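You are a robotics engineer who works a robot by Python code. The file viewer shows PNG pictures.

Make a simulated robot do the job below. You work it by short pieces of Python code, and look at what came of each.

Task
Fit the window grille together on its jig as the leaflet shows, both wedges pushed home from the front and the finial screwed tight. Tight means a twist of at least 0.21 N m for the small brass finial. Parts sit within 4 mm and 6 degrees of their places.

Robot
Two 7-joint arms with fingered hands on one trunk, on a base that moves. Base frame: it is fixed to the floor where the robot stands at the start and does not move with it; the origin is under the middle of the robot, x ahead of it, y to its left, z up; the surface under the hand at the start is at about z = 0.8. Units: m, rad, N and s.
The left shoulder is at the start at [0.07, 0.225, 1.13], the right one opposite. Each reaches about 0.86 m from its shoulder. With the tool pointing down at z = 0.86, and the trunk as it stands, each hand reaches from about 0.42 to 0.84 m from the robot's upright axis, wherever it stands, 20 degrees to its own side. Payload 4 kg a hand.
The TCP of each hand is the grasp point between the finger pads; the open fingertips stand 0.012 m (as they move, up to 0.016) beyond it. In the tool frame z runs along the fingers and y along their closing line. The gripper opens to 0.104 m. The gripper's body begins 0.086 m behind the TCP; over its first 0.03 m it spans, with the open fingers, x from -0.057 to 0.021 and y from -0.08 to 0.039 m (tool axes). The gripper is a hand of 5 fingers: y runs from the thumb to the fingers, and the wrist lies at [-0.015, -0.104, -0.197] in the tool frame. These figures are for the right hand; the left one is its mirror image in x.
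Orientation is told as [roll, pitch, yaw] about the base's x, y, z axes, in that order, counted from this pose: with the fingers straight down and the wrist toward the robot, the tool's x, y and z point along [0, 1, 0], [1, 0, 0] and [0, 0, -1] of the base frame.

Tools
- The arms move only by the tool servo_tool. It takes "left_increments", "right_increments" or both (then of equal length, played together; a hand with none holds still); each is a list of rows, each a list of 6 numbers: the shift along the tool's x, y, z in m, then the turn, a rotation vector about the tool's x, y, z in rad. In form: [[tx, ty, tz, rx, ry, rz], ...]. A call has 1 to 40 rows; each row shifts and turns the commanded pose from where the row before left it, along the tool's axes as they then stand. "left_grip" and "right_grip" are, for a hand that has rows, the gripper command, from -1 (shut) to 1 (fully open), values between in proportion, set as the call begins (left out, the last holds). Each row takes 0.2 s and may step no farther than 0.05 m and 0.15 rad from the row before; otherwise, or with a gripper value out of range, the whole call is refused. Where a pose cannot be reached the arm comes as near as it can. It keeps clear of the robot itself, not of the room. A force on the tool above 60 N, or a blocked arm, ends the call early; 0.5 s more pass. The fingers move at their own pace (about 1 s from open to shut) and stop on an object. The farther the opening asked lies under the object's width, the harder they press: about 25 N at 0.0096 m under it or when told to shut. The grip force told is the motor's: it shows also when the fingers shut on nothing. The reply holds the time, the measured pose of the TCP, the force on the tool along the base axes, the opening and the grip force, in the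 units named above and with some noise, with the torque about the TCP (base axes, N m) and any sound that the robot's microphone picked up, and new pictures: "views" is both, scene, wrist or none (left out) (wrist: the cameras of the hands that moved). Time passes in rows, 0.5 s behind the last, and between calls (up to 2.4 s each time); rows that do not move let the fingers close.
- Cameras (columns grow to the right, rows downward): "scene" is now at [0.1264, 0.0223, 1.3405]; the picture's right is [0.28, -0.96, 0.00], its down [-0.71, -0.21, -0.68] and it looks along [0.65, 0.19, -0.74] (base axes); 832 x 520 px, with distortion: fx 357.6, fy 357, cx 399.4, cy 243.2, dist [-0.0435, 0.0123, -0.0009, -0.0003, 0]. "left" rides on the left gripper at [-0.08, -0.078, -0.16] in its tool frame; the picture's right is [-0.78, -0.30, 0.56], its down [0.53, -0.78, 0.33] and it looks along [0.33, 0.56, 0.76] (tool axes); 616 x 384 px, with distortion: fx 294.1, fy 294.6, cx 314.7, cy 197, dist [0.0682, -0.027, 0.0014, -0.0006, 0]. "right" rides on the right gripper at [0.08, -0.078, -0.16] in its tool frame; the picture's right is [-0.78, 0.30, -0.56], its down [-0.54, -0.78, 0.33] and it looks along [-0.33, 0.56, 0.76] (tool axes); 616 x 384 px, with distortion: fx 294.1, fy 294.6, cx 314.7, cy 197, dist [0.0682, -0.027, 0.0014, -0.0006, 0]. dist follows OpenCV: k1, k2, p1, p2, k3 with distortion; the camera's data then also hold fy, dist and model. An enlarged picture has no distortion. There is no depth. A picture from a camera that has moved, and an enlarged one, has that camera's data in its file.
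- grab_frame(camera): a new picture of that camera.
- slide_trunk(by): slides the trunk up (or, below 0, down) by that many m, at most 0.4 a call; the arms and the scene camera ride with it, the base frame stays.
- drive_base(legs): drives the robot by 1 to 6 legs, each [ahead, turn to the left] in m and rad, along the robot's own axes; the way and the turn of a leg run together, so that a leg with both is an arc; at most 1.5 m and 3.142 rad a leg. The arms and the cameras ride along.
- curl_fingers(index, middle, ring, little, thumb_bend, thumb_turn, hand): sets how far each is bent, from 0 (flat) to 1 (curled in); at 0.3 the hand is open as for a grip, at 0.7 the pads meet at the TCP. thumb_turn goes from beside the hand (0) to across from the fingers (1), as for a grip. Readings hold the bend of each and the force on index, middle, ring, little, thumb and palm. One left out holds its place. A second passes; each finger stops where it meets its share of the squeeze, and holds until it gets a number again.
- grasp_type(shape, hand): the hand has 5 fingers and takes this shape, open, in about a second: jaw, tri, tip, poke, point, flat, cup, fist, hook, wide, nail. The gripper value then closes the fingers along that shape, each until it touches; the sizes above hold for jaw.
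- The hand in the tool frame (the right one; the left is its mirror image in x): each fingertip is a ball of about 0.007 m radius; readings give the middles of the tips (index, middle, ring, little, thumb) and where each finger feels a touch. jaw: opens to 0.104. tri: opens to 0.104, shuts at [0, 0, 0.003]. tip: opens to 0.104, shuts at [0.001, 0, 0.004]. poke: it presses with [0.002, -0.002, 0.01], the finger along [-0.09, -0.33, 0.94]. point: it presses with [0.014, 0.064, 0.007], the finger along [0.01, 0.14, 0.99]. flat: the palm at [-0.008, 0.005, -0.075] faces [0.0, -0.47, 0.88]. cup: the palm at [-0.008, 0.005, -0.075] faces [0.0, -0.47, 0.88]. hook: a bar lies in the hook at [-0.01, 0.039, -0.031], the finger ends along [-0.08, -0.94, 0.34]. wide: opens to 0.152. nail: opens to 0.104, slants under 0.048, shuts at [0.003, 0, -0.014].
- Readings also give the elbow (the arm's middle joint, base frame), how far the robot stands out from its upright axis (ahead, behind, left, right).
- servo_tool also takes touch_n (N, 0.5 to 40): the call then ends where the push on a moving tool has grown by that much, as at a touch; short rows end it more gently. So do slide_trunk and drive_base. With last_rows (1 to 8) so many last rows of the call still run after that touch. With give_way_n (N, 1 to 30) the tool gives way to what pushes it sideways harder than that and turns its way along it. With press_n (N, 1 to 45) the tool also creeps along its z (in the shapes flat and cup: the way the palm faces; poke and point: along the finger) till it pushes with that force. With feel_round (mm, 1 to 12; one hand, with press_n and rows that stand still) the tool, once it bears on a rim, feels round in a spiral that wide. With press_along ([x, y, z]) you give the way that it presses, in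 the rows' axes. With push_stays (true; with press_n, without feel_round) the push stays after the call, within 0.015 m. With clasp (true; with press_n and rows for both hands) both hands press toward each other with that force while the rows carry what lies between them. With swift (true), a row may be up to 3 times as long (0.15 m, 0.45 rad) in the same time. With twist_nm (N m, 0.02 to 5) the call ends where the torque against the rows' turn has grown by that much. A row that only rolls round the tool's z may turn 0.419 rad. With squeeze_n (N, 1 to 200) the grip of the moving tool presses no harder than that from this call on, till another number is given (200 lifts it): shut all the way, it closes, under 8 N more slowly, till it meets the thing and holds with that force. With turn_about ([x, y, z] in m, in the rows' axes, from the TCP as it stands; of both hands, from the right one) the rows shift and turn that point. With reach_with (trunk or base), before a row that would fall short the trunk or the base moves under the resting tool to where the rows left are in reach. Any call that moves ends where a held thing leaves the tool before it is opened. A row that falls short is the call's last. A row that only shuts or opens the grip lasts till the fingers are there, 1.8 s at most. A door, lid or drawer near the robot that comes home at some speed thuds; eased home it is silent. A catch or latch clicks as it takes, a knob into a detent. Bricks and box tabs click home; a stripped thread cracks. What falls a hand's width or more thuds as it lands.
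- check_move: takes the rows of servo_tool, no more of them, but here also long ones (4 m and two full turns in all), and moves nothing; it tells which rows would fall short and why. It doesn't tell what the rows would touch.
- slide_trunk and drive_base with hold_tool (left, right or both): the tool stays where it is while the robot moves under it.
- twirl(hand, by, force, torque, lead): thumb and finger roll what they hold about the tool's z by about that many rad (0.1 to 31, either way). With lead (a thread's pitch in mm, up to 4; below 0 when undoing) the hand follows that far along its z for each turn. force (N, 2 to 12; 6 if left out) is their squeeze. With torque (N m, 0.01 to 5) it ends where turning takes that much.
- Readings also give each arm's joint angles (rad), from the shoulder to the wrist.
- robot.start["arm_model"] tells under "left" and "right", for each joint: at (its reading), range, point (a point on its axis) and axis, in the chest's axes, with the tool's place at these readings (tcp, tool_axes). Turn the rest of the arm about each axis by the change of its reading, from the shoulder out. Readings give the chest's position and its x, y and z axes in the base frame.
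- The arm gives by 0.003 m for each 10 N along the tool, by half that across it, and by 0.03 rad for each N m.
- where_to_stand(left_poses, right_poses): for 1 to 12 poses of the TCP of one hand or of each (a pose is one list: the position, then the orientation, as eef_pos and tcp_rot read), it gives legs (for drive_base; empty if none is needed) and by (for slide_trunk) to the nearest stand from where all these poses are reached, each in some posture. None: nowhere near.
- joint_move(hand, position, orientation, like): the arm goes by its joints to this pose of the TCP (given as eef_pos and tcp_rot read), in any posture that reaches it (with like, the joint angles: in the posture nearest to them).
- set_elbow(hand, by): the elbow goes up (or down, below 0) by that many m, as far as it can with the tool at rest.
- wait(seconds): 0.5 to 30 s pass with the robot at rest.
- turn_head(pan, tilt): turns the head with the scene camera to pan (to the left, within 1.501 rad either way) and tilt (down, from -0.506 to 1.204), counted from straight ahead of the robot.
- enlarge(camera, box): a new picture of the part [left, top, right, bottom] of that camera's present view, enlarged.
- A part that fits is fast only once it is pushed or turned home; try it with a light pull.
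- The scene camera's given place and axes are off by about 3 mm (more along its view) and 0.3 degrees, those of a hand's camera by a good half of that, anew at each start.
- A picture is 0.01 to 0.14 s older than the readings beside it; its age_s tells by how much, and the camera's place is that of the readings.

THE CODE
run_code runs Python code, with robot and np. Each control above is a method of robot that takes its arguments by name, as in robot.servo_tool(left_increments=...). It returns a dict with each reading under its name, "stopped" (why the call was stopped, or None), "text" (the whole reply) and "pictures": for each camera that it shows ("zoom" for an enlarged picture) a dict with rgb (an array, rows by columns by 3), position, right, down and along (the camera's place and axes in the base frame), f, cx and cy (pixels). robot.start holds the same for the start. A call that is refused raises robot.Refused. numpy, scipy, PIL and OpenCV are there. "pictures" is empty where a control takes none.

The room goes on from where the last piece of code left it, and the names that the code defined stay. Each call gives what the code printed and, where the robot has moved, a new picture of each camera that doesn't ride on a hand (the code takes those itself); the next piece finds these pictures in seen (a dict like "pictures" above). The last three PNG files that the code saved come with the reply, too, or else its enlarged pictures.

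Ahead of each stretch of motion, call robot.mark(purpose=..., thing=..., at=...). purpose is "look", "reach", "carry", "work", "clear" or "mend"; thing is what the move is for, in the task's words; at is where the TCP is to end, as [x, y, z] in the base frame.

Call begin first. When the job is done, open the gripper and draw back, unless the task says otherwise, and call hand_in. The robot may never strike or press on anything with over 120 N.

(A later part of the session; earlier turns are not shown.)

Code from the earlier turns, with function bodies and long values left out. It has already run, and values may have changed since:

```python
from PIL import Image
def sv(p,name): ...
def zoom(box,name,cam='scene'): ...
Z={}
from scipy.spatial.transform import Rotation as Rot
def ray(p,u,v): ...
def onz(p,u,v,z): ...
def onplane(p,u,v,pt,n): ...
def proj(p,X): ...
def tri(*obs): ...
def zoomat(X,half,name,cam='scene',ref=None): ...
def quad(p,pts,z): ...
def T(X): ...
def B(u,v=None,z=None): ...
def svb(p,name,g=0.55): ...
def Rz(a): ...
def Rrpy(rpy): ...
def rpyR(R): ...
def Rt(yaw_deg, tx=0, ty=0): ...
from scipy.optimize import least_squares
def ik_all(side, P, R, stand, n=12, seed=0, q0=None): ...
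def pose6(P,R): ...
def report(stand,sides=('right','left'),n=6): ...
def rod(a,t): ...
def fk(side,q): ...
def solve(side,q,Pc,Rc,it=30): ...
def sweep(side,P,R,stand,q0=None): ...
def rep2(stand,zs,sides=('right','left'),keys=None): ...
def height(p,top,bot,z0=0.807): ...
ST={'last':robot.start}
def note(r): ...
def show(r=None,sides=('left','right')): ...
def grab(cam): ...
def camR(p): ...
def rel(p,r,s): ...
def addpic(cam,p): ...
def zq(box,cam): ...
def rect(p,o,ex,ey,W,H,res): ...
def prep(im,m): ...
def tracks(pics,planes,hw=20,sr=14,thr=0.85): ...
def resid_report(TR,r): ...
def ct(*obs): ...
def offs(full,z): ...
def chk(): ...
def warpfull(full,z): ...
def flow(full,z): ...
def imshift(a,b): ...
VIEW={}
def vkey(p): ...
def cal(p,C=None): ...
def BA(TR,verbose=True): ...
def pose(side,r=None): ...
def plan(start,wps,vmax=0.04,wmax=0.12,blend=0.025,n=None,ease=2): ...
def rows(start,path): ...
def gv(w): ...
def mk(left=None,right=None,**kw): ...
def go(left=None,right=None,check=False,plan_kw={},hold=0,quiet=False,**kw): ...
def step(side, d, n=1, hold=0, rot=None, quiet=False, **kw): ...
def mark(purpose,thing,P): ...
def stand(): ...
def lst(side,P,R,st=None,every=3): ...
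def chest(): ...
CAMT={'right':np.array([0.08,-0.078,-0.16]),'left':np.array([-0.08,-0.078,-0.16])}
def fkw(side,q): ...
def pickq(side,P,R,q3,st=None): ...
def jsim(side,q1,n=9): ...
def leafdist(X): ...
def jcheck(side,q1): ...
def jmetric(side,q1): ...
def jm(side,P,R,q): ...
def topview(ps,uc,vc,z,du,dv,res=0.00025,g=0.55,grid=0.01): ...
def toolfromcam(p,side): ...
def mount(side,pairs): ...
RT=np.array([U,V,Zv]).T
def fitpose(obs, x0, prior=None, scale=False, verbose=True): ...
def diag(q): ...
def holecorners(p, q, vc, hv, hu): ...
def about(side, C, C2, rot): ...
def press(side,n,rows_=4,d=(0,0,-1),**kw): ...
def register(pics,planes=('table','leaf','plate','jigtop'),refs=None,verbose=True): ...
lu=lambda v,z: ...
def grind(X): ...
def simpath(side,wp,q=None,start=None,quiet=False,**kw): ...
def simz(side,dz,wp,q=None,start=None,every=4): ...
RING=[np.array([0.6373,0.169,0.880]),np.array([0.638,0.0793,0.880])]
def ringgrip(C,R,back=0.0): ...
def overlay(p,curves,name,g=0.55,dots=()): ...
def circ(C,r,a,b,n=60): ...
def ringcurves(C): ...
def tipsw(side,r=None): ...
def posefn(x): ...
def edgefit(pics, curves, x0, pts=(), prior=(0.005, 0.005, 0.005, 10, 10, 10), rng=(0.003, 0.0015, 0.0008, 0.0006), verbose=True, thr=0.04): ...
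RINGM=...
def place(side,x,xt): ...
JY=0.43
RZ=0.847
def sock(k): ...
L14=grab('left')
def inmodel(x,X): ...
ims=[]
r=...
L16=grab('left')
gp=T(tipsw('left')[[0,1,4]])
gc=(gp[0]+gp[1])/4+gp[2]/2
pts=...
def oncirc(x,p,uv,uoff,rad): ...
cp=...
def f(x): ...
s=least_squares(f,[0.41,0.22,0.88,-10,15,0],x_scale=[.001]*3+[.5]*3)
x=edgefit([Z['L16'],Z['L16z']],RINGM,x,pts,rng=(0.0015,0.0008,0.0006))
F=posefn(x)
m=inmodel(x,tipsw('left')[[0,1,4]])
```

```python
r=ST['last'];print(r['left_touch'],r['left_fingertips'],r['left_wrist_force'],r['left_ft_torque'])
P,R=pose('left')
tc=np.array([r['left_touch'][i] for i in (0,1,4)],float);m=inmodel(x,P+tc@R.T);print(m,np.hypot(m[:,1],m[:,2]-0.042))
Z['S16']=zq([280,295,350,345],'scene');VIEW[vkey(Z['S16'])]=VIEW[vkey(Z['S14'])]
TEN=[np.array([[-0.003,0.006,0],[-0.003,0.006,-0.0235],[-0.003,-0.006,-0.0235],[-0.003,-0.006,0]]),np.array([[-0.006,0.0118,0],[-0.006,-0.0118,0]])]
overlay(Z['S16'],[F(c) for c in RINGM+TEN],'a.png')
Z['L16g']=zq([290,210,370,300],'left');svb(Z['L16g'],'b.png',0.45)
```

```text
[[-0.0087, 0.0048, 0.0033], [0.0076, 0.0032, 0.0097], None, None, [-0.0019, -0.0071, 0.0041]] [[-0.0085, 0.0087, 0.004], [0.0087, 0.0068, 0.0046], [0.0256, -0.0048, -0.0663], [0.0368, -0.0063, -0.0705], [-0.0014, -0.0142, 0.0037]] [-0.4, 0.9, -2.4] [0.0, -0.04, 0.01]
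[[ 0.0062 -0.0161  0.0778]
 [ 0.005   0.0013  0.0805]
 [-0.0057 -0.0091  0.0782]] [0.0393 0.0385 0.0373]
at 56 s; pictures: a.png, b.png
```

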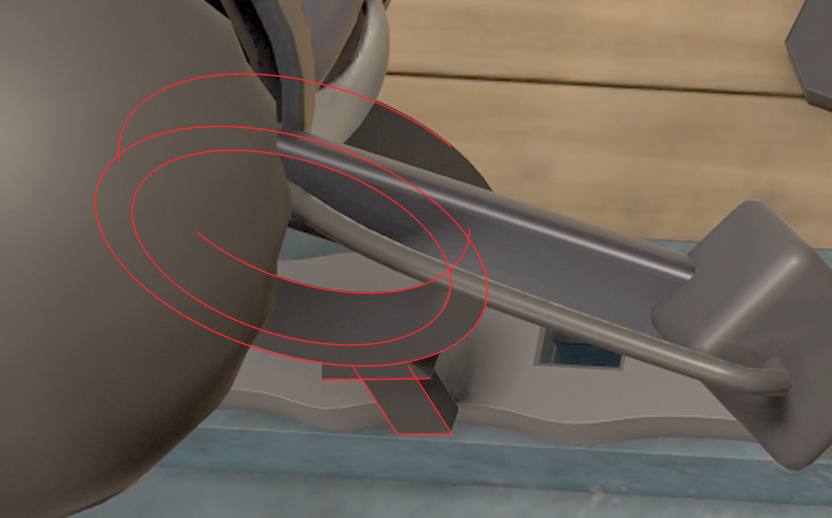

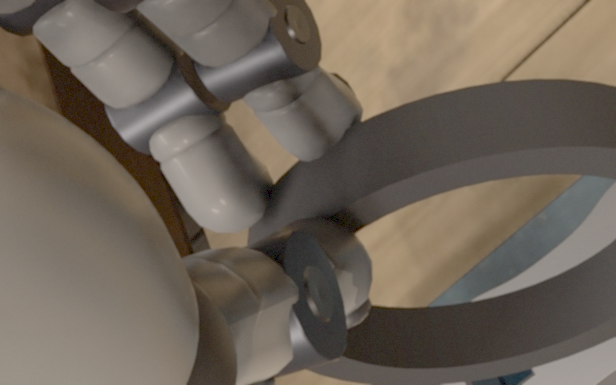

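```python
mark('carry','ring',B(0.428,0.22,0.927))
aim=sock(1)+[0.0008,0.0004]
t1=place('left',x,[*aim,RZ+0.028,0,0,JY]);t2=(t1[0]+[0,0,-0.016],t1[1])
path=plan(pose('left'),[t1],n=5,ease=1)+plan(t1,[t2],n=5,ease=0)
rw=rows(pose('left'),path);print(T(t1[0]),robot.check_move(left_increments=rw)['text'])
if 'every row' in robot.check_move(left_increments=rw)['text']:
    r=note(robot.servo_tool(left_increments=rw,touch_n=2.5));show(r,['left']);print(r['left_touch'],r['left_fingertips'])
    L17=grab('left');Z['L17']=zq([290,190,490,350],'left');svb(Z['L17'],'a.png');Z['L17z']=zq([370,245,450,305],'left');svb(Z['L17z'],'b.png',0.45)
    Z['S17']=zq([280,295,350,345],'scene');svb(Z['S17'],'c.png')
```

```text
[0.4283 0.2182 0.959 ] every row is in reach
left fingertips at the last pose, as now bent (base frame): [[0.368, 0.32, 0.936], [0.361, 0.334, 0.945], [0.34, 0.306, 1.009], [0.336, 0.313, 1.019], [0.344, 0.321, 0.937]]
t 58.0 stopped stopped in row 8 (left hand): the force on the tool changed by as much as was asked; the commanded pose now lies on the row's line, as far along as the tool got chest [0.0294, 0.008, 1.3576]
  left T [0.4272 0.2197 0.9552] yaw,ru,rv [  4.18  30.33 -13.71] F [ 0.3  0.1 -1.8] M [-0.01 -0.01  0.03] w 0.0054 gf 8.8 elb [0.216 0.433 1.167]
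    q [0.897, 0.496, -1.777, 2.049, -0.155, -1.73, 1.208] ff [4.8, 3.3, 0.0, 0.0, 7.4, 0.0]
  > left joints allow a turn about the tool's z of: [4.712, -1.396]
  > stopped in row 8 (left hand): the force on the tool changed by as much as was asked; the commanded pose now lies on the row's line, as far along as the tool got
[[-0.0079, 0.0036, 0.0028], [0.007, 0.0047, 0.0111], None, None, [0.0004, -0.0073, 0.0045]] [[-0.0085, 0.0087, 0.004], [0.009, 0.0078, 0.0037], [0.0256, -0.0048, -0.0663], [0.0368, -0.0063, -0.0705], [0.0009, -0.0115, 0.0026]]
at 58 s; pictures: scene, a.png, b.png, c.png
```

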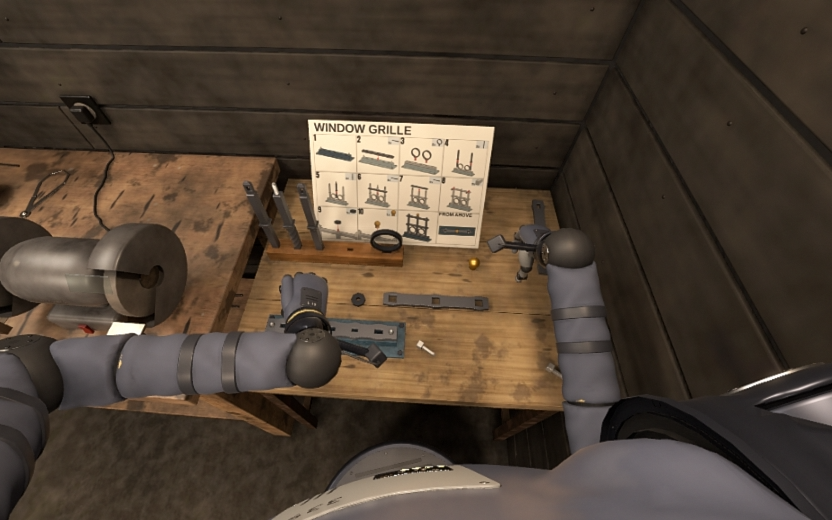

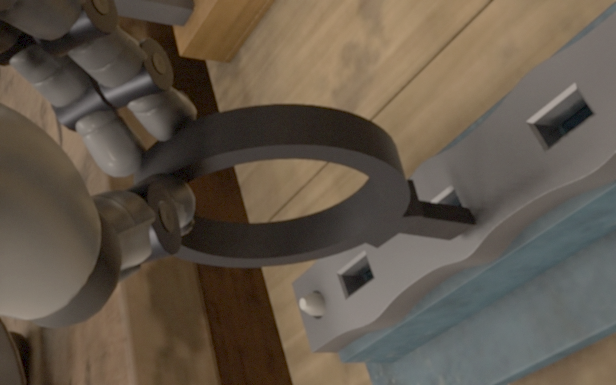

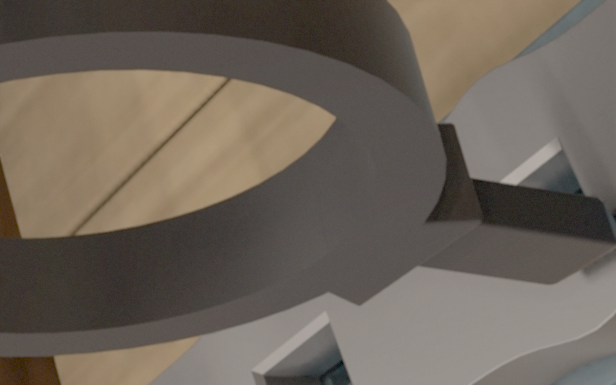

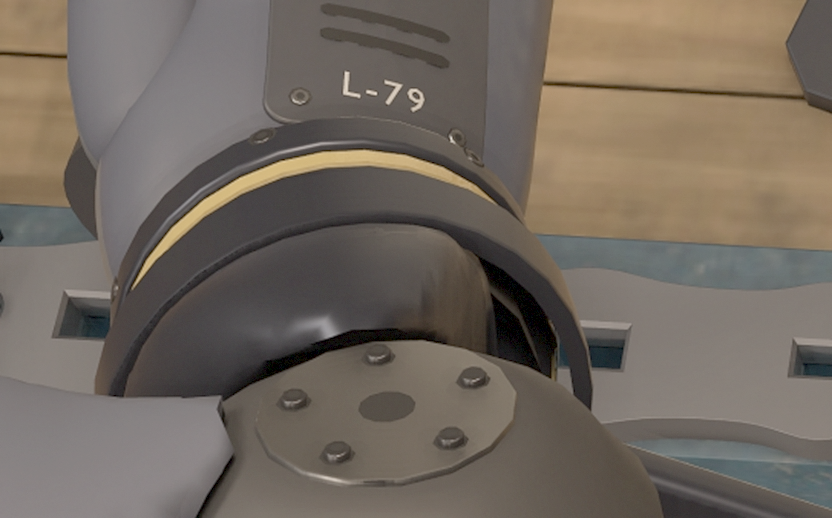

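```python
def regpts(p_list,obs,sig=(0.0015,0.003)):
    # register one view on known table-axes points: obs (picture,u,v,point)
    key=vkey(p_list[0])
    def f(e):
        VIEW[key]=e;o=[]
        for p,u,v,X in obs: c,d=ray(cal(p),u,v);Y=B(np.array(X,float))-c;o+=list((Y-d*(Y@d))/0.0003)
        return np.r_[o,e[:3]/sig[0],e[3:]/sig[1]]
    s=least_squares(f,np.zeros(6),x_scale=0.001,loss='soft_l1');f(s.x);print('view',(s.x*1e3).round(1),'res',(np.linalg.norm(s.fun[:-6].reshape(-1,3),axis=1)*0.3).round(2))
def sockcorners(k):
    hu,hv=(0.0052,0.0092) if k%2==0 else (0.0042,0.0072);c=sock(k);a=np.radians(JY);eu=np.array([np.cos(a),np.sin(a)]);ev=np.array([-np.sin(a),np.cos(a)])
    return np.array([[*(c+su*hu*eu+sv_*hv*ev),RZ] for su,sv_ in ((1,1),(1,-1),(-1,-1),(-1,1))])  # far-left, far-right, near-right, near-left
def so(p,k,q): return [(p,*a,X) for a,X in zip(q,sockcorners(k)) if a is not None]
regpts([L17],so(Z['L17'],0,[(527,120),(574,83),(594,115),(545,151)])+so(Z['L17'],2,[(337,273),(365,251),(373,278),(346,299)])+so(Z['L17z'],1,[None,(556,139),None,None])+so(Z['L17z'],2,[(252,372),(325,311),None,None]))
pts=[(Z['L17z'],361,306,(-0.006,0.0118,0)),(Z['L17z'],482,221,(-0.006,-0.0118,0)),(Z['L17z'],452,124,(0.006,-0.0118,0)),(Z['L17z'],553,283,(-0.003,0.0058,-0.0235)),(Z['L17'],476,223,(-0.003,-0.0058,-0.0235)),(Z['L17z'],600,199,(0.003,-0.0058,-0.0235))]
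x,F=fitpose(pts,[0.424,0.225,0.871,-3,3,0],prior=[0.01,0.01,0.0007,10,10,10])
x=edgefit([Z['L17'],Z['L17z']],RINGM,x,pts,rng=(0.002,0.001,0.0006),prior=(0.005,0.005,0.0003,10,10,10))
F=posefn(x);overlay(Z['L17'],[F(c) for c in RINGM+TEN]+[np.array([B(q) for q in sockcorners(k)[[0,1,2,3,0]]]) for k in (0,1,2)],'a.png');print(T(F([[0,0,-0.024],[0,0,0.076]])),sock(1))
r=ST['last'];P,R=pose('left');tc=np.array([r['left_touch'][i] for i in (0,1,4)],float);m=inmodel(x,P+tc@R.T);print(m,np.hypot(m[:,1],m[:,2]-0.042))
```

```text
view [-0.8 -0.8 -1.  -0.4 -1.2 -0.1] res [0.46 0.03 0.56 0.14 0.18 0.26 0.56 0.28 0.26 0.11 0.2 ]
pose [ 0.4216  0.2257  0.8711 -4.2425  5.1534 -4.4036] sd [0.0004 0.0006 0.0007 0.4616 0.5668 0.6502]
 res mm [0.13 0.09 0.17 0.07 0.68 0.45]
pose [ 0.4199  0.2225  0.8747 -3.7964  5.6392 -3.859 ] edges 282 inl 0.9
[[0.4175 0.221  0.8508]
 [0.4275 0.2273 0.9501]] [0.4271 0.2278]
[[ 0.0052 -0.0128  0.0751]
 [ 0.0058  0.0042  0.0771]
 [-0.0062 -0.005   0.0751]] [0.0355 0.0354 0.0334]
at 58 s; pictures: a.png
```

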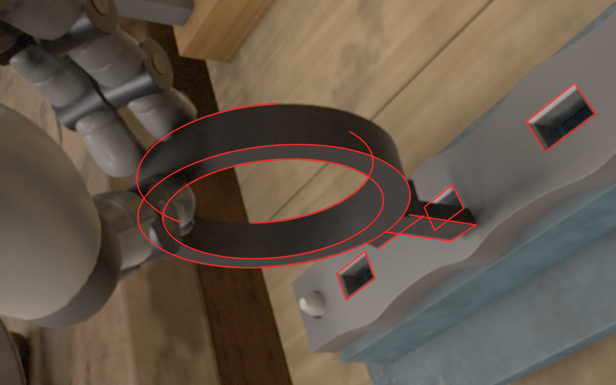

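```python
tip=np.array([0.4194,0.2240,0.847])
t0_=(pose('left')[0]+[0,0,0.002],pose('left')[1])
t1=about('left',tip,[*(sock(1)+[0.0003,0]),0.849],[0,0,4.5]);t2=(t1[0]+[0,0,-0.008],t1[1])
path=[t0_]+plan(t0_,[t1],n=3,ease=0)+[t1]+plan(t1,[t2],n=4,ease=0)
r=note(robot.servo_tool(left_increments=rows(pose('left'),path),touch_n=2.5));show(r,['left']);print(r['left_touch'],r['left_fingertips'])
L18=grab('left');Z['L18']=zq([290,190,490,350],'left');svb(Z['L18'],'a.png');Z['L18z']=zq([385,245,465,305],'left');svb(Z['L18z'],'b.png',0.45)
```

```text
t 60.2 stopped stopped in row 8 (left hand): the force on the tool changed by as much as was asked; the commanded pose now lies on the row's line, as far along as the tool got chest [0.0292, 0.0077, 1.3576]
  left T [0.4373 0.2238 0.9561] yaw,ru,rv [  8.72  30.72 -14.24] F [-0.2  0.1 -1.1] M [-0.03  0.06  0.01] w 0.0059 gf 8.3 elb [0.222 0.426 1.163]
    q [0.885, 0.466, -1.738, 2.0, -0.141, -1.772, 1.22] ff [5.8, 3.2, 0.0, 0.0, 8.2, 0.0]
  > left joints allow a turn about the tool's z of: [4.538, -1.396]
  > stopped in row 8 (left hand): the force on the tool changed by as much as was asked; the commanded pose now lies on the row's line, as far along as the tool got
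[[-0.0074, 0.0044, 0.003], [0.0068, 0.0051, 0.0112], None, None, [-0.001, -0.0075, 0.0043]] [[-0.0086, 0.0083, 0.0035], [0.0077, 0.0074, 0.0041], [0.0256, -0.0048, -0.0663], [0.0368, -0.0063, -0.0705], [0.0, -0.0133, 0.0028]]
at 60 s; pictures: scene, a.png, b.png
```

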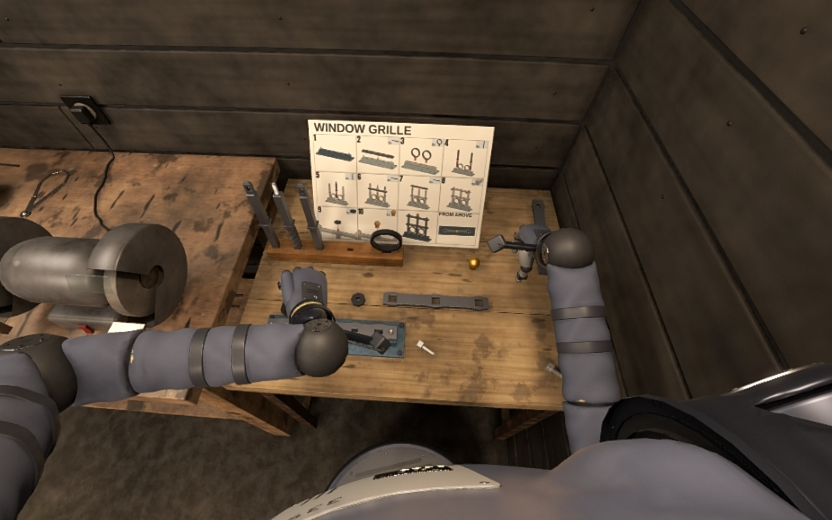

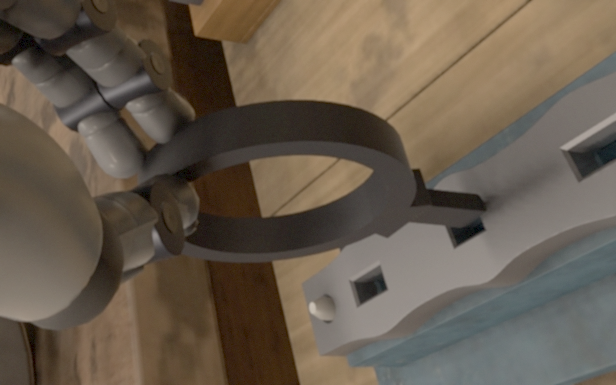

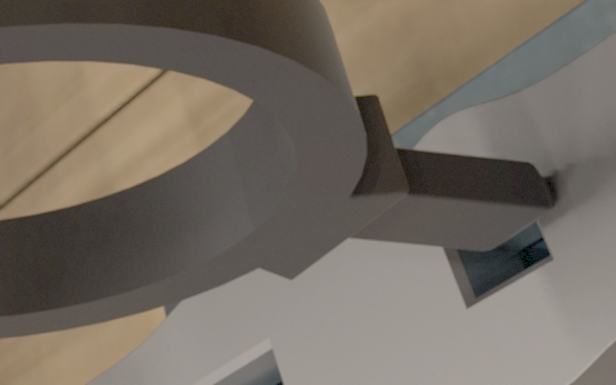

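```python
regpts([L18],so(Z['L18'],0,[(561,150),None,None,(578,183)])+so(Z['L18'],2,[(349,278),(380,263),(388,290),(358,307)])+so(Z['L18z'],1,[None,None,(553,259),(468,308)]))
pc=cal(Z['L18z'])
for uv in [(487,251),(554,207),(532,164),(468,308),(553,259)]: print(T(onz(pc,*uv,RZ+0.0005)))
pts=[(Z['L18z'],291,279,(-0.006,0.0118,0)),(Z['L18z'],409,191,(-0.006,-0.0118,0)),(Z['L18z'],377,96,(0.006,-0.0118,0)),(Z['L18z'],487,251,(-0.003,0.0058,-0.0235)),(Z['L18z'],554,207,(-0.003,-0.0058,-0.0235)),(Z['L18z'],532,164,(0.003,-0.0058,-0.0235))]
x,F=fitpose(pts,[0.43,0.225,0.871,-3,3,0],prior=[0.01,0.01,0.0007,10,10,10])
x=edgefit([Z['L18'],Z['L18z']],RINGM,x,pts,rng=(0.002,0.001,0.0006),prior=(0.005,0.005,0.0003,10,10,10))
F=posefn(x);overlay(Z['L18'],[F(c) for c in RINGM+TEN]+[np.array([B(q) for q in sockcorners(k)[[0,1,2,3,0]]]) for k in (0,1,2)],'a.png');print(T(F([[0,0,-0.024],[0,0,0.076]])),sock(1))
```

```text
view [-1.6 -1.7 -1.1 -2.1 -1.5 -1.3] res [0.48 0.15 0.49 0.81 0.25 0.33 0.16 0.11]
[0.4274 0.2287 0.8475]
[0.4279 0.2173 0.8475]
[0.4334 0.2178 0.8475]
[0.4227 0.2345 0.8475]
[0.4229 0.2203 0.8475]
pose [ 0.4319  0.2255  0.8712 -6.455   3.9743 -0.4173] sd [0.0004 0.0006 0.0007 0.4805 0.5661 0.7354]
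 res mm [0.24 0.16 0.33 0.08 0.64 0.26]
pose [ 0.4298  0.2216  0.8755 -6.5627  3.6473 -0.0061] edges 268 inl 0.88
[[0.4283 0.2189 0.8517]
 [0.4347 0.2303 0.9509]] [0.4271 0.2278]
at 60 s; pictures: a.png
```

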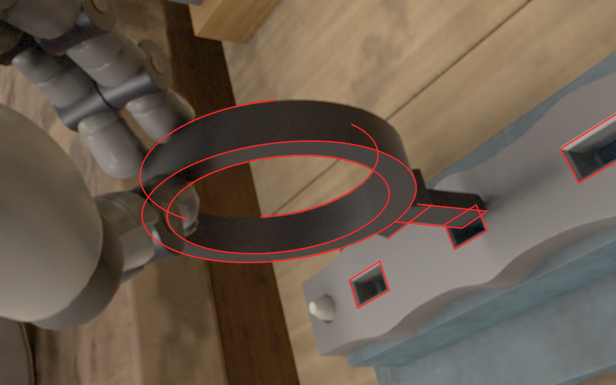

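```python
P,R=pose('left')
path=[(P+B(*d),R) for d in [(-0.001,0.002,0.0015),(-0.0034,0.0058,0.0015),(-0.0034,0.006,0.0),(-0.0034,0.006,-0.002),(-0.0034,0.0055,-0.004),(-0.004,0.0045,-0.006)]]
r=note(robot.servo_tool(left_increments=rows((P,R),path),touch_n=2.5));show(r,['left']);print(r['left_touch'],r['left_fingertips'])
L19=grab('left');Z['L19']=zq([290,190,490,350],'left');svb(Z['L19'],'a.png');Z['L19z']=zq([385,245,465,305],'left');svb(Z['L19z'],'b.png',0.45)
```

```text
t 61.8 stopped None chest [0.0294, 0.0077, 1.3576]
  left T [0.433  0.228  0.9488] yaw,ru,rv [  8.65  30.74 -14.1 ] F [-1.   1.1 -1.6] M [0.   0.01 0.01] w 0.0058 gf 8.9 elb [0.215 0.431 1.16 ]
    q [0.871, 0.482, -1.745, 2.0, -0.157, -1.759, 1.227] ff [5.9, 2.7, 0.0, 0.0, 8.1, 0.1]
  > left joints allow a turn about the tool's z of: [4.712, -1.396]
[[-0.0077, 0.0039, 0.0029], [0.0066, 0.0038, 0.0109], None, None, [-0.0011, -0.0077, 0.0042]] [[-0.0084, 0.0087, 0.0039], [0.0077, 0.0074, 0.0041], [0.0256, -0.0048, -0.0663], [0.0368, -0.0063, -0.0705], [0.0, -0.0133, 0.0028]]
at 62 s; pictures: scene, a.png, b.png
```

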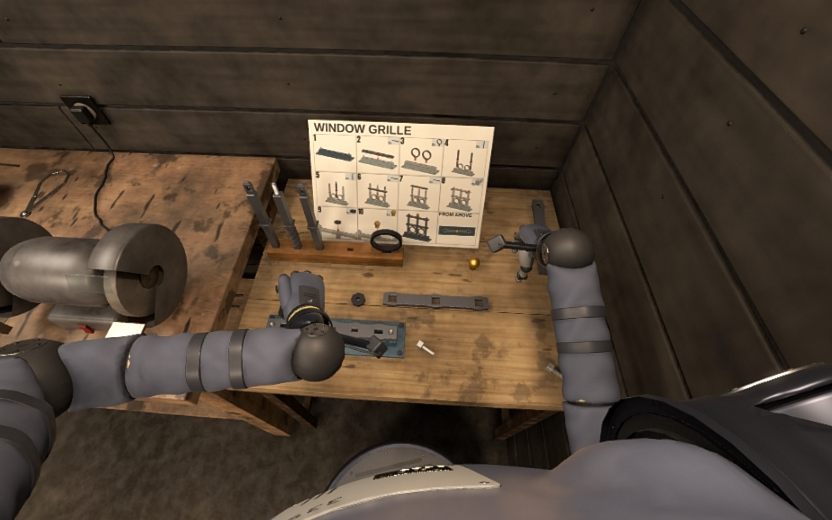

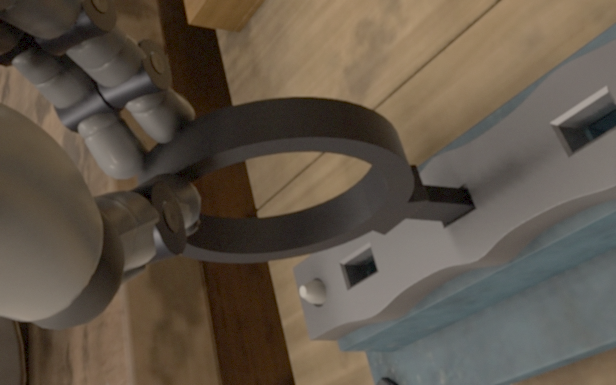

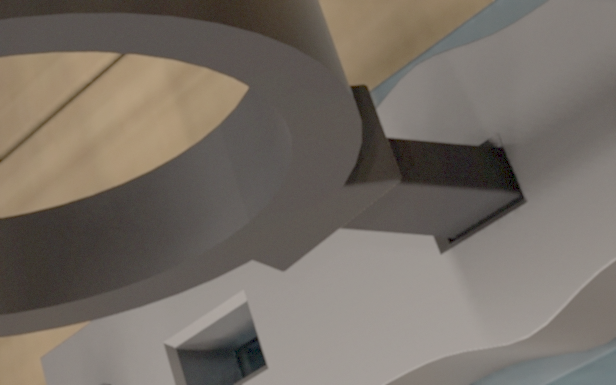

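```python
P,R=pose('left')
path=[(P+B(*d),R) for d in [(-0.0015,-0.003,-0.001),(-0.003,-0.0055,-0.003),(-0.0034,-0.0065,-0.006),(-0.0034,-0.0065,-0.010),(-0.0034,-0.0065,-0.014),(-0.0034,-0.0065,-0.017),(-0.0034,-0.0065,-0.020),(-0.0034,-0.0065,-0.023)]]
r=note(robot.servo_tool(left_increments=rows((P,R),path),touch_n=5));show(r,['left']);print(r['left_touch'],r['left_fingertips'])
Z['L20']=zq([290,190,490,350],'left');svb(Z['L20'],'a.png');Z['L20z']=zq([385,245,465,305],'left');svb(Z['L20z'],'b.png',0.45)
```

```text
t 64.1 stopped stopped in row 8 (left hand): the force on the tool changed by as much as was asked; the commanded pose now lies on the row's line, as far along as the tool got chest [0.0292, 0.0079, 1.3576]
  left T [0.4299 0.2213 0.9311] yaw,ru,rv [  8.72  30.72 -14.24] F [-0.3  0.4 -1. ] M [ 0.02  0.   -0.05] w 0.0055 gf 8.4 elb [0.215 0.421 1.149]
    q [0.836, 0.457, -1.758, 1.95, -0.192, -1.74, 1.246] ff [5.5, 4.3, 0.0, 0.0, 7.7, 0.1]
  > left joints allow a turn about the tool's z of: [4.712, -1.396]
  > stopped in row 8 (left hand): the force on the tool changed by as much as was asked; the commanded pose now lies on the row's line, as far along as the tool got
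[[-0.0081, 0.0043, 0.0027], [0.0068, 0.0052, 0.0097], None, None, [-0.0013, -0.0087, 0.0043]] [[-0.0084, 0.0087, 0.0039], [0.0089, 0.0071, 0.0043], [0.0256, -0.0048, -0.0663], [0.0368, -0.0063, -0.0705], [0.0, -0.0133, 0.0028]]
at 64 s; pictures: scene, a.png, b.png
```

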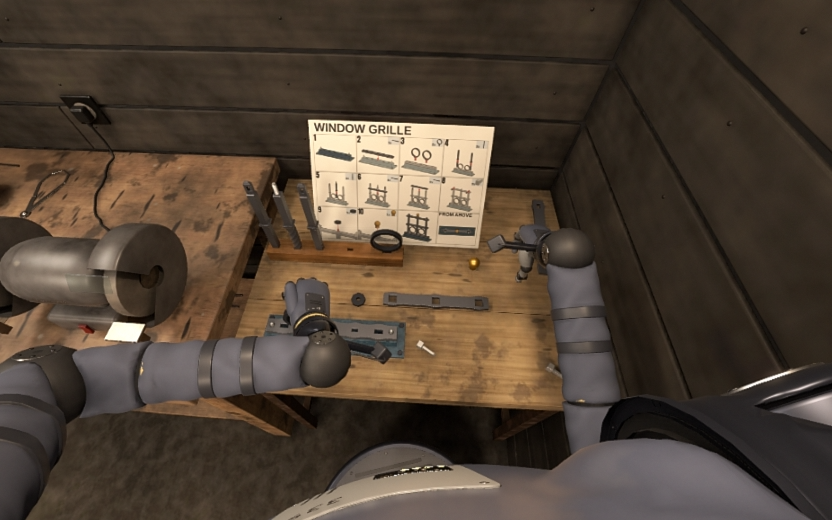

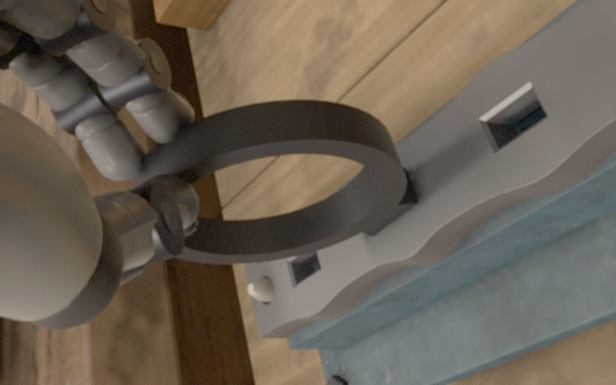

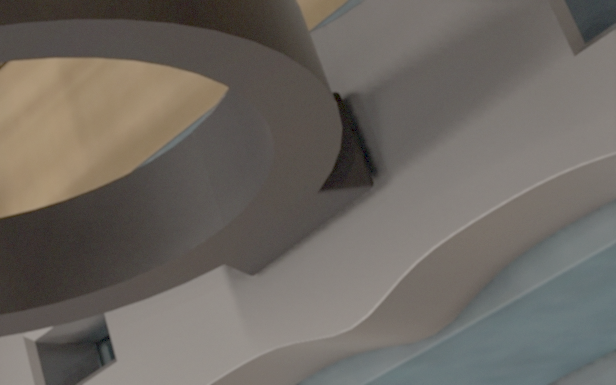

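```python
EST={}
def rawpose(side,r=None):
    r=r or ST['last'];return np.array(r[side+'_eef_pos'],float),Rrpy(r[side+'_tcp_rot'])
def pose(side,r=None):
    if r is None and side in EST: return EST[side][0].copy(),EST[side][1].copy()
    return rawpose(side,r)
def measure(side):
    P,R=rawpose(side);p=grab(side);Pc=np.array(p['position'])-R@CAMT[side]
    return 0.55*P+0.45*Pc,R
def reset_est(side):
    P,R=measure(side);EST[side]=[P,R,0.0007**2]
def servo(quiet=False,**kw):
    sides=[s for s in ('left','right') if s+'_increments' in kw];st={s:pose(s) for s in sides}
    r=note(robot.servo_tool(**kw))
    for s in sides:
        P,R=st[s];L=0
        for row in kw[s+'_increments']: P=P+R@np.array(row[:3]);R=R@Rot.from_rotvec(row[3:]).as_matrix();L+=np.linalg.norm(row[:3])+0.1*np.linalg.norm(row[3:])
        if r['stopped'] or any(k in kw for k in('press_n','give_way_n','turn_about')) or s not in EST: reset_est(s)
        elif L>1e-6:
            Pm,Rm=measure(s);var=EST[s][2]+0.0002**2+(0.003*L)**2;K=var/(var+0.0007**2)
            if np.linalg.norm(Pm-P)>0.004: print('  !! off from command',T(Pm-P));K=1
            EST[s]=[P+K*(Pm-P),Rot.from_matrix([R,Rm]).mean().as_matrix(),(1-K)*var]
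    if not quiet:
        show(r,sides)
        for s in sides: print('    est',s,T(pose(s)[0]))
    return r
def go(left=None,right=None,check=False,plan_kw={},hold=0,pre=0,quiet=False,**kw):
    a=mk(left,right,**plan_kw)
    for k in a: a[k]=[[0.]*6]*pre+a[k]+[[0.]*6]*hold
    c=robot.check_move(**a)
    if check or 'every row is in reach' not in c['text']:
        print('CHECK',len(list(a.values())[0]),'rows:',c['text']);return None
    return servo(quiet=quiet,**a,**kw)
def step(side,d,n=1,hold=0,rot=None,**kw):
    P,R=pose(side);Rv=np.zeros(3) if rot is None else np.radians(B(rot))
    path=[(P+B(d)*(i+1)/n,Rot.from_rotvec(Rv*(i+1)/n).as_matrix()@R) for i in range(n)]
    return servo(**{side+'_increments':rows((P,R),path)+[[0.]*6]*hold},**kw)
def press(side,n,rows_=4,d=(0,0,-1),**kw):
    P,R=pose(side);a=R.T@B(np.array(d,float))
    return servo(**{side+'_increments':[[0.]*6]*rows_},press_n=n,press_along=[float(x) for x in a],**kw)
def jm(side,P,R,q):
    r=note(robot.joint_move(hand=side,position=[float(x) for x in P],orientation=[float(x) for x in rpyR(R)],like=[float(x) for x in q]));show(r,[side]);reset_est(side);return r
def grip(side,g,n=5,**kw): return servo(**{side+'_increments':[[0.]*6]*n,side+'_grip':g},**kw)
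mark('work','ring',pose('left')[0])
r=press('left',6,3)
R5_=Rt(0,0,5)
def ringgrip(C,R,back=0.0): return B(C)-R@np.array([0.0,-0.002,0.036+back])
P,R=pose('left')
mark('reach','ring',ringgrip(RING[1],R5_))
r=go(left=[(P+B(0.0,-0.012,0.035),R),(B(0.52,0.13,0.985),Rt(3,-5,15)),(ringgrip(RING[1],R5_,0.05),R5_),(ringgrip(RING[1],R5_,0.022),R5_)],pre=2,left_grip=gv(0.04),hold=1,plan_kw=dict(blend=0.015))
Z['L21']=zq([220,170,420,330],'left');overlay(Z['L21'],ringcurves(RING[1]),'a.png',dots=[(X,0.007) for X in tipsw('left')[[0,1,4]]])
Z['S21']=zq([270,280,370,355],'scene');overlay(Z['S21'],ringcurves(np.r_[sock(1),RZ+0.042]),'b.png');
```

```text
t 64.9 stopped None chest [0.0279, 0.0071, 1.356]
  left T [0.4292 0.2214 0.9295] yaw,ru,rv [  9.    30.8  -14.52] F [ 0.6 -0.8  2.6] M [ 0.03 -0.07  0.03] w 0.0056 gf 9.2 elb [0.214 0.42  1.146]
    q [0.833, 0.457, -1.758, 1.948, -0.197, -1.74, 1.248] ff [5.5, 7.5, 0.0, 0.0, 8.4, 0.0]
  > left joints allow a turn about the tool's z of: [4.712, -1.396]
    est left [0.429  0.221  0.9297]
t 69.9 stopped None chest [0.0283, 0.0074, 1.3557]
  left T [0.6409 0.0748 0.9344] yaw,ru,rv [0.11 4.98 0.23] F [-0.1  0.4  0.7] M [ 0.   -0.02  0.01] w 0.0407 gf 0.1 elb [0.315 0.283 1.19 ]
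    q [1.021, -0.04, -1.435, 1.049, 0.44, -1.08, 0.97] ff [0.1, 0.0, 0.0, 0.1, 0.0, 0.0]
  > left joints allow a turn about the tool's z of: [1.222, -0.698]
    est left [0.6411 0.0746 0.9352]
at 70 s; pictures: scene, a.png, b.png
```

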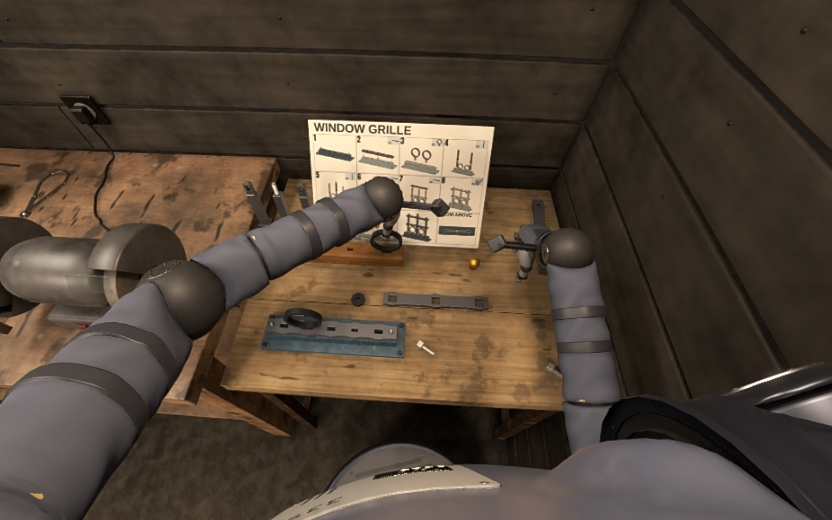

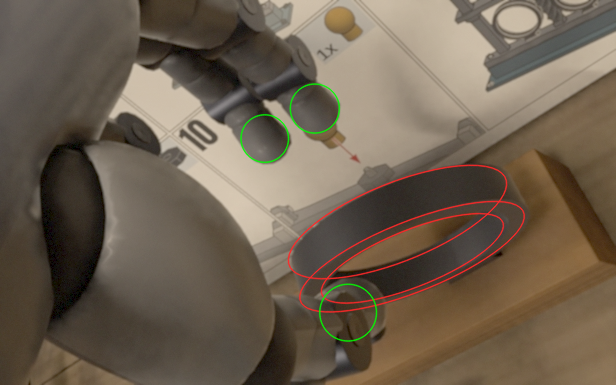

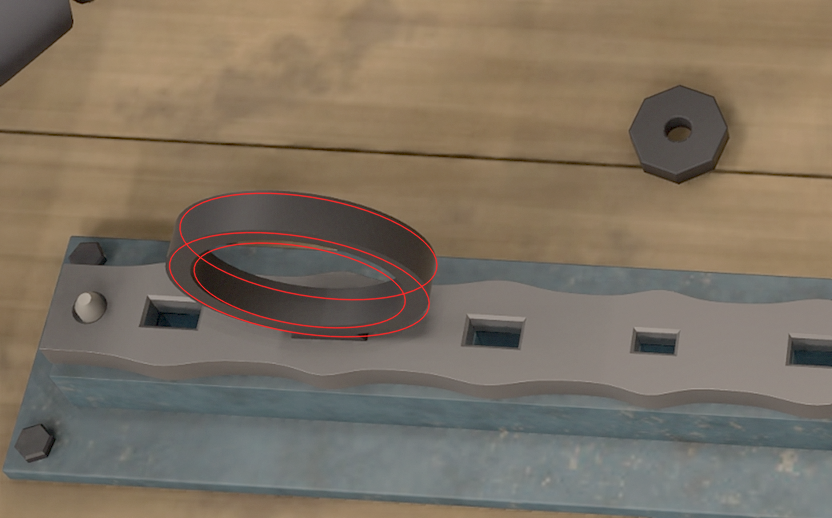

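```python
r=go(left=[(ringgrip(RING[1],R5_,0.0005),R5_)],plan_kw=dict(vmax=0.012))
r=grip('left',-1,6,squeeze_n=8);print(r['left_fingertips'],r['left_touch'])
x=np.array([0.638,0.0793,0.8378,0,0,0.3])
def contacts(x,side='left',ids=(0,1,4)):
    r=ST['last'];P,R=pose(side);tc=np.array([r[side+'_touch'][i] for i in ids if r[side+'_touch'][i] is not None],float);return inmodel(x,P+tc@R.T)
m=contacts(x);print(m,np.hypot(m[:,1],m[:,2]-0.042))
Z['L22']=zq([260,190,460,350],'left');overlay(Z['L22'],ringcurves(RING[1]),'a.png');
```

```text
t 71.2 stopped None chest [0.0283, 0.0073, 1.3555]
  left T [0.6394 0.0771 0.9167] yaw,ru,rv [0.11 4.98 0.23] F [ 0.2  0.1 -0.3] M [0.   0.05 0.01] w 0.0407 gf 0.1 elb [0.317 0.282 1.19 ]
    q [1.03, -0.044, -1.508, 1.012, 0.463, -1.026, 1.016] ff [0.0, 0.0, 0.0, 0.0, 0.0, 0.1]
  > left joints allow a turn about the tool's z of: [1.222, -0.524]
    est left [0.6396 0.0764 0.9163]
t 74.1 stopped None chest [0.0283, 0.0074, 1.3555]
  left T [0.6396 0.0772 0.9163] yaw,ru,rv [0.11 4.98 0.23] F [-0.3  0.6  1. ] M [ 0.02 -0.01  0.01] w 0.0077 gf 8.2 elb [0.316 0.281 1.189]
    q [1.03, -0.045, -1.508, 1.011, 0.463, -1.025, 1.016] ff [3.8, 3.5, 0.1, 0.0, 7.1, 0.1]
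  > left joints allow a turn about the tool's z of: [1.222, -0.524]
    est left [0.6396 0.0764 0.9163]
[[-0.0089, 0.0091, 0.0038], [0.0094, 0.0088, 0.0042], [0.0253, -0.0059, -0.063], [0.037, -0.006, -0.0699], [0.0008, -0.0133, 0.0032]] [[-0.0081, 0.0039, 0.0046], [0.0087, 0.0043, 0.0042], None, None, [0.0002, -0.0089, 0.0028]]
[[ 0.0055 -0.0106  0.0732]
 [ 0.0059  0.0061  0.0751]
 [-0.0073 -0.0024  0.0758]] [0.033  0.0337 0.0339]
at 74 s; pictures: scene, a.png
```

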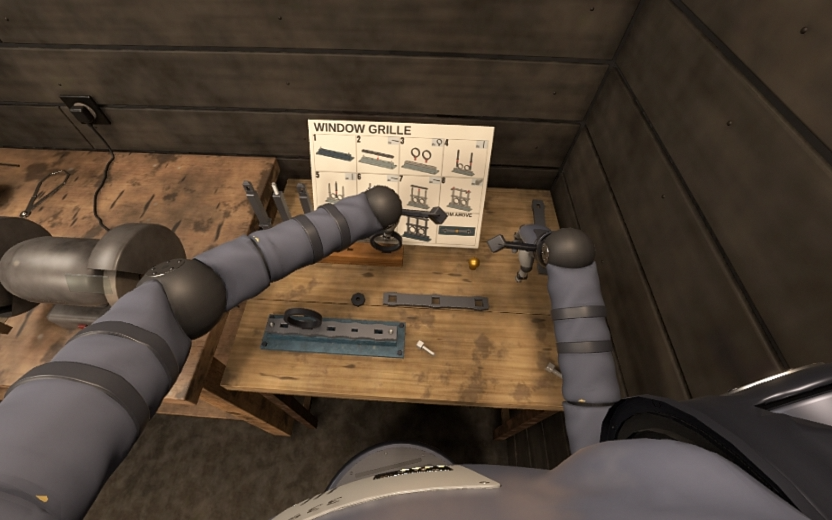

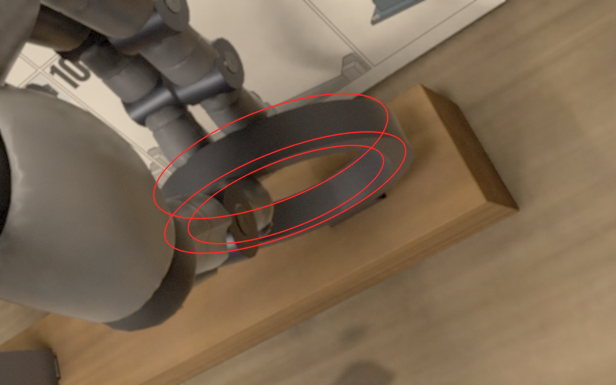

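```python
mark('carry','ring',B(*sock(-1),0.926))
P,R=pose('left');tg=place('left',x,[*sock(-1),RZ+0.030,0,0,JY])
r=go(left=[(P+[0,0,0.045],R),((P+tg[0])/2+[0,0,0.04],tg[1]),tg],hold=2,plan_kw=dict(vmax=0.03,blend=0.008,ease=3))
print(r['left_touch'])
L23=grab('left');Z['L23']=zq([260,190,460,350],'left');svb(Z['L23'],'a.png');Z['L23z']=zq([355,245,435,305],'left');svb(Z['L23z'],'b.png',0.45)
Z['S23']=zq([320,295,390,345],'scene');svb(Z['S23'],'c.png')
```

```text
t 75.3 stopped stopped in row 4 (left hand): the held thing left the tool; the commanded pose is now the measured one chest [0.0309, 0.0065, 1.3568]
  left T [0.638  0.0779 0.9426] yaw,ru,rv [-0.    5.1   0.23] F [0.3 0.5 0.4] M [ 0.02  0.   -0.01] w 0.0001 gf 0.1 elb [0.317 0.291 1.197]
    q [1.056, -0.016, -1.475, 1.096, 0.476, -1.096, 1.002] ff [0.0, 0.0, 0.1, 0.1, 0.1, 0.0]
  > left joints allow a turn about the tool's z of: [1.396, -0.698]
  > stopped in row 4 (left hand): the held thing left the tool; the commanded pose is now the measured one
    est left [0.6386 0.0772 0.9429]
Traceback (most recent call last):
  File "code81", line 5, in <module>
    print(r['left_touch'])
          ~^^^^^^^^^^^^^^
KeyError: 'left_touch'
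at 75 s; pictures: scene
```

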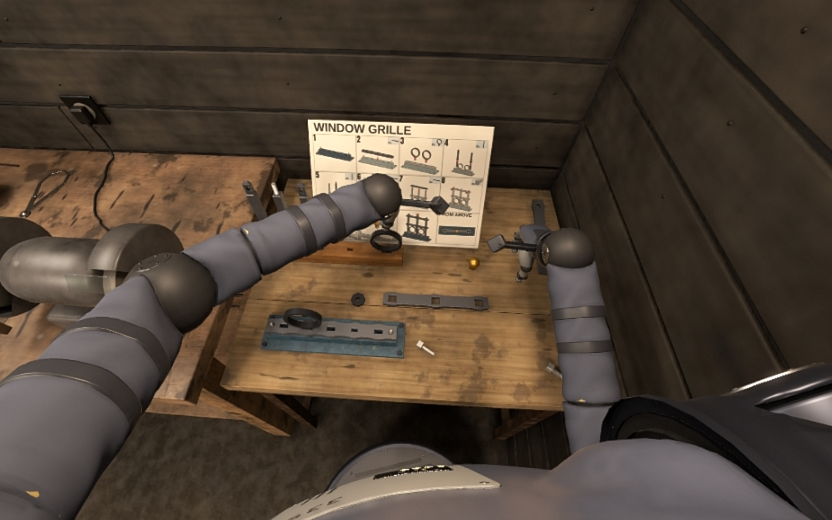

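```python
Z['L24']=zq([260,190,460,350],'left');overlay(Z['L24'],ringcurves(RING[1]),'a.png')
Z['S24']=zq([345,205,425,270],'scene');overlay(Z['S24'],ringcurves(RING[1]),'b.png');print(ST['last']['text'])
```

```text
t: 75.3
left_eef_pos: [0.5959, 0.2409, 0.9426]
left_tcp_rot: [0.089, 0.004, 0.263]
left_wrist_force: [0.2, 0.6, 0.4]
left_ft_torque: [0.02, 0.01, -0.01]
left_width: 0.0001
left_grip_force: 0.1
left_shape: tri
left_bend: [0.7, 0.71, 0.95, 0.96, 0.69, 1.0]
left_finger forces: [0.0, 0.0, 0.1, 0.1, 0.1, 0.0]
left_fingertips: [[-0.0092, 0.0037, 0.0038], [0.0091, 0.0043, 0.0036], [0.0251, -0.0067, -0.0557], [0.0358, -0.0075, -0.0617], [0.0007, -0.0076, 0.0035]]
left_joint angles: [1.056, -0.016, -1.475, 1.096, 0.476, -1.096, 1.002]
left_elbow: [0.2305, 0.3631, 1.1966]
right_eef_pos: [0.6057, -0.0553, 0.9188]
right_tcp_rot: [0.003, 0.003, 0.178]
right_wrist_force: [0.0, 0.1, 0.0]
right_ft_torque: [0.0, 0.0, 0.01]
right_width: 0.0544
right_grip_force: 0.1
right_shape: jaw
right_bend: [0.48, 0.49, 0.49, 0.49, 0.5, 1.0]
right_finger forces: [0.0, 0.0, 0.0, 0.1, 0.0, 0.0]
right_fingertips: [[0.0057, 0.0347, 0.0051], [-0.0102, 0.0353, 0.0035], [-0.0267, 0.0355, 0.0001], [-0.0422, 0.0369, -0.0127], [0.0008, -0.0359, 0.003]]
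right_joint angles: [-0.077, 0.136, 0.234, 1.967, 0.04, -1.286, 0.19]
right_elbow: [0.2264, -0.1951, 1.0328]
left joints allow a turn about the tool's z of: [1.396, -0.698]
trunk travel left (down, up): [-0.852, 0.088]
robot x, y, heading: [0.0266, 0.007, 0.548]
stands out: [0.653, 0.27, 0.308, 0.42]
chest position: [0.0309, 0.0065, 1.3568]
chest axes: [[0.856, 0.517, -0.0005], [-0.517, 0.856, 0.0006], [0.0007, -0.0003, 1.0]]
head pan, tilt: [-0.22, 0.948]
stopped in row 4 (left hand): the held thing left the tool; the commanded pose is now the measured one
at 75 s; pictures: a.png, b.png
```

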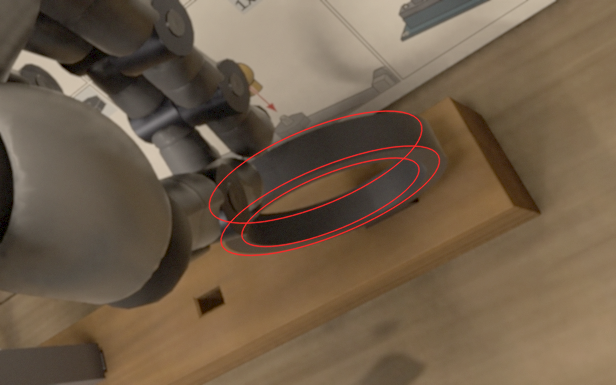

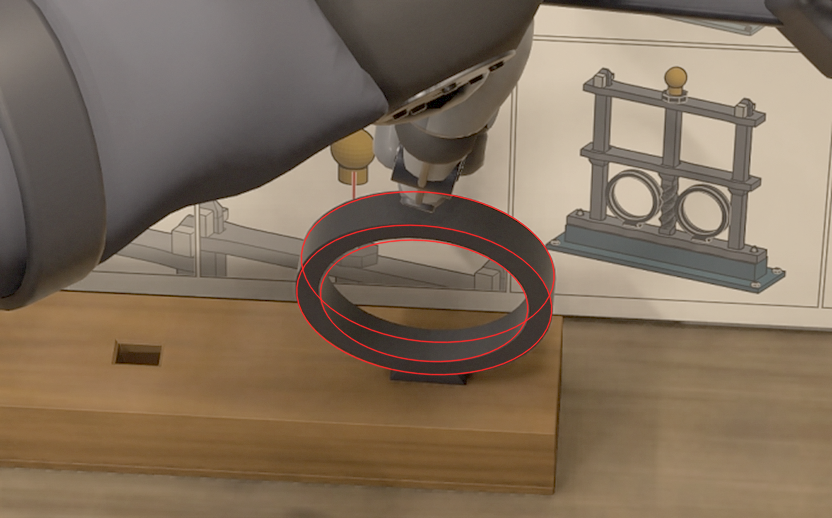

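```python
mark('mend','ring',ringgrip(RING[1],R5_,0.0005))
r=go(left=[(ringgrip(RING[1],R5_,0.0)+B(0.0005,0,0),R5_)],plan_kw=dict(vmax=0.012),pre=2,left_grip=gv(0.036))
r=grip('left',-1,6,squeeze_n=13)
m=contacts(x);print(m,np.hypot(m[:,1],m[:,2]-0.042))
mark('carry','ring',B(*sock(-1),0.926))
r=step('left',[0,0,0.008],n=4,touch_n=6);print(r.get('left_touch'))
Z['S24']=zq([345,205,425,270],'scene');overlay(Z['S24'],ringcurves(RING[1]),'b.png');
```

```text
t 77.8 stopped None chest [0.029, 0.0089, 1.3566]
  left T [0.6404 0.0762 0.915 ] yaw,ru,rv [0.25 5.04 0.  ] F [-0.7 -0.2  0.4] M [-0.01 -0.01 -0.02] w 0.0354 gf 0.0 elb [0.314 0.281 1.186]
    q [1.016, -0.045, -1.487, 1.014, 0.436, -1.03, 1.011] ff [0.0, 0.0, 0.0, 0.1, 0.1, 0.0]
  > left joints allow a turn about the tool's z of: [1.222, -0.524]
    est left [0.6402 0.0761 0.9157]
t 80.2 stopped None chest [0.029, 0.009, 1.3566]
  left T [0.6406 0.0765 0.9152] yaw,ru,rv [0.25 5.04 0.  ] F [0.  0.1 0.3] M [ 0.03 -0.03 -0.01] w 0.0057 gf 12.9 elb [0.314 0.281 1.186]
    q [1.016, -0.045, -1.487, 1.014, 0.436, -1.03, 1.011] ff [5.4, 8.0, 0.1, 0.0, 13.1, 0.0]
  > left joints allow a turn about the tool's z of: [1.222, -0.524]
    est left [0.6402 0.0761 0.9157]
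[[ 0.0063 -0.0116  0.0733]
 [ 0.0064  0.0047  0.0746]
 [-0.006  -0.0039  0.0745]] [0.0334 0.0329 0.0327]
t 81.4 stopped None chest [0.0293, 0.009, 1.3566]
  left T [0.6407 0.0744 0.9242] yaw,ru,rv [0.25 5.04 0.  ] F [ 0.2 -0.3 -1.7] M [-0.02 -0.03  0.01] w 0.0058 gf 13.4 elb [0.316 0.282 1.187]
    q [1.025, -0.038, -1.48, 1.035, 0.443, -1.047, 1.005] ff [5.7, 7.4, 0.0, 0.0, 13.1, 0.0]
  > left joints allow a turn about the tool's z of: [1.222, -0.698]
    est left [0.6403 0.0759 0.9236]
[[-0.0089, 0.0039, 0.0038], [0.0083, 0.0031, 0.0045], None, None, [-0.0008, -0.0081, 0.0032]]
at 81 s; pictures: scene, b.png
```

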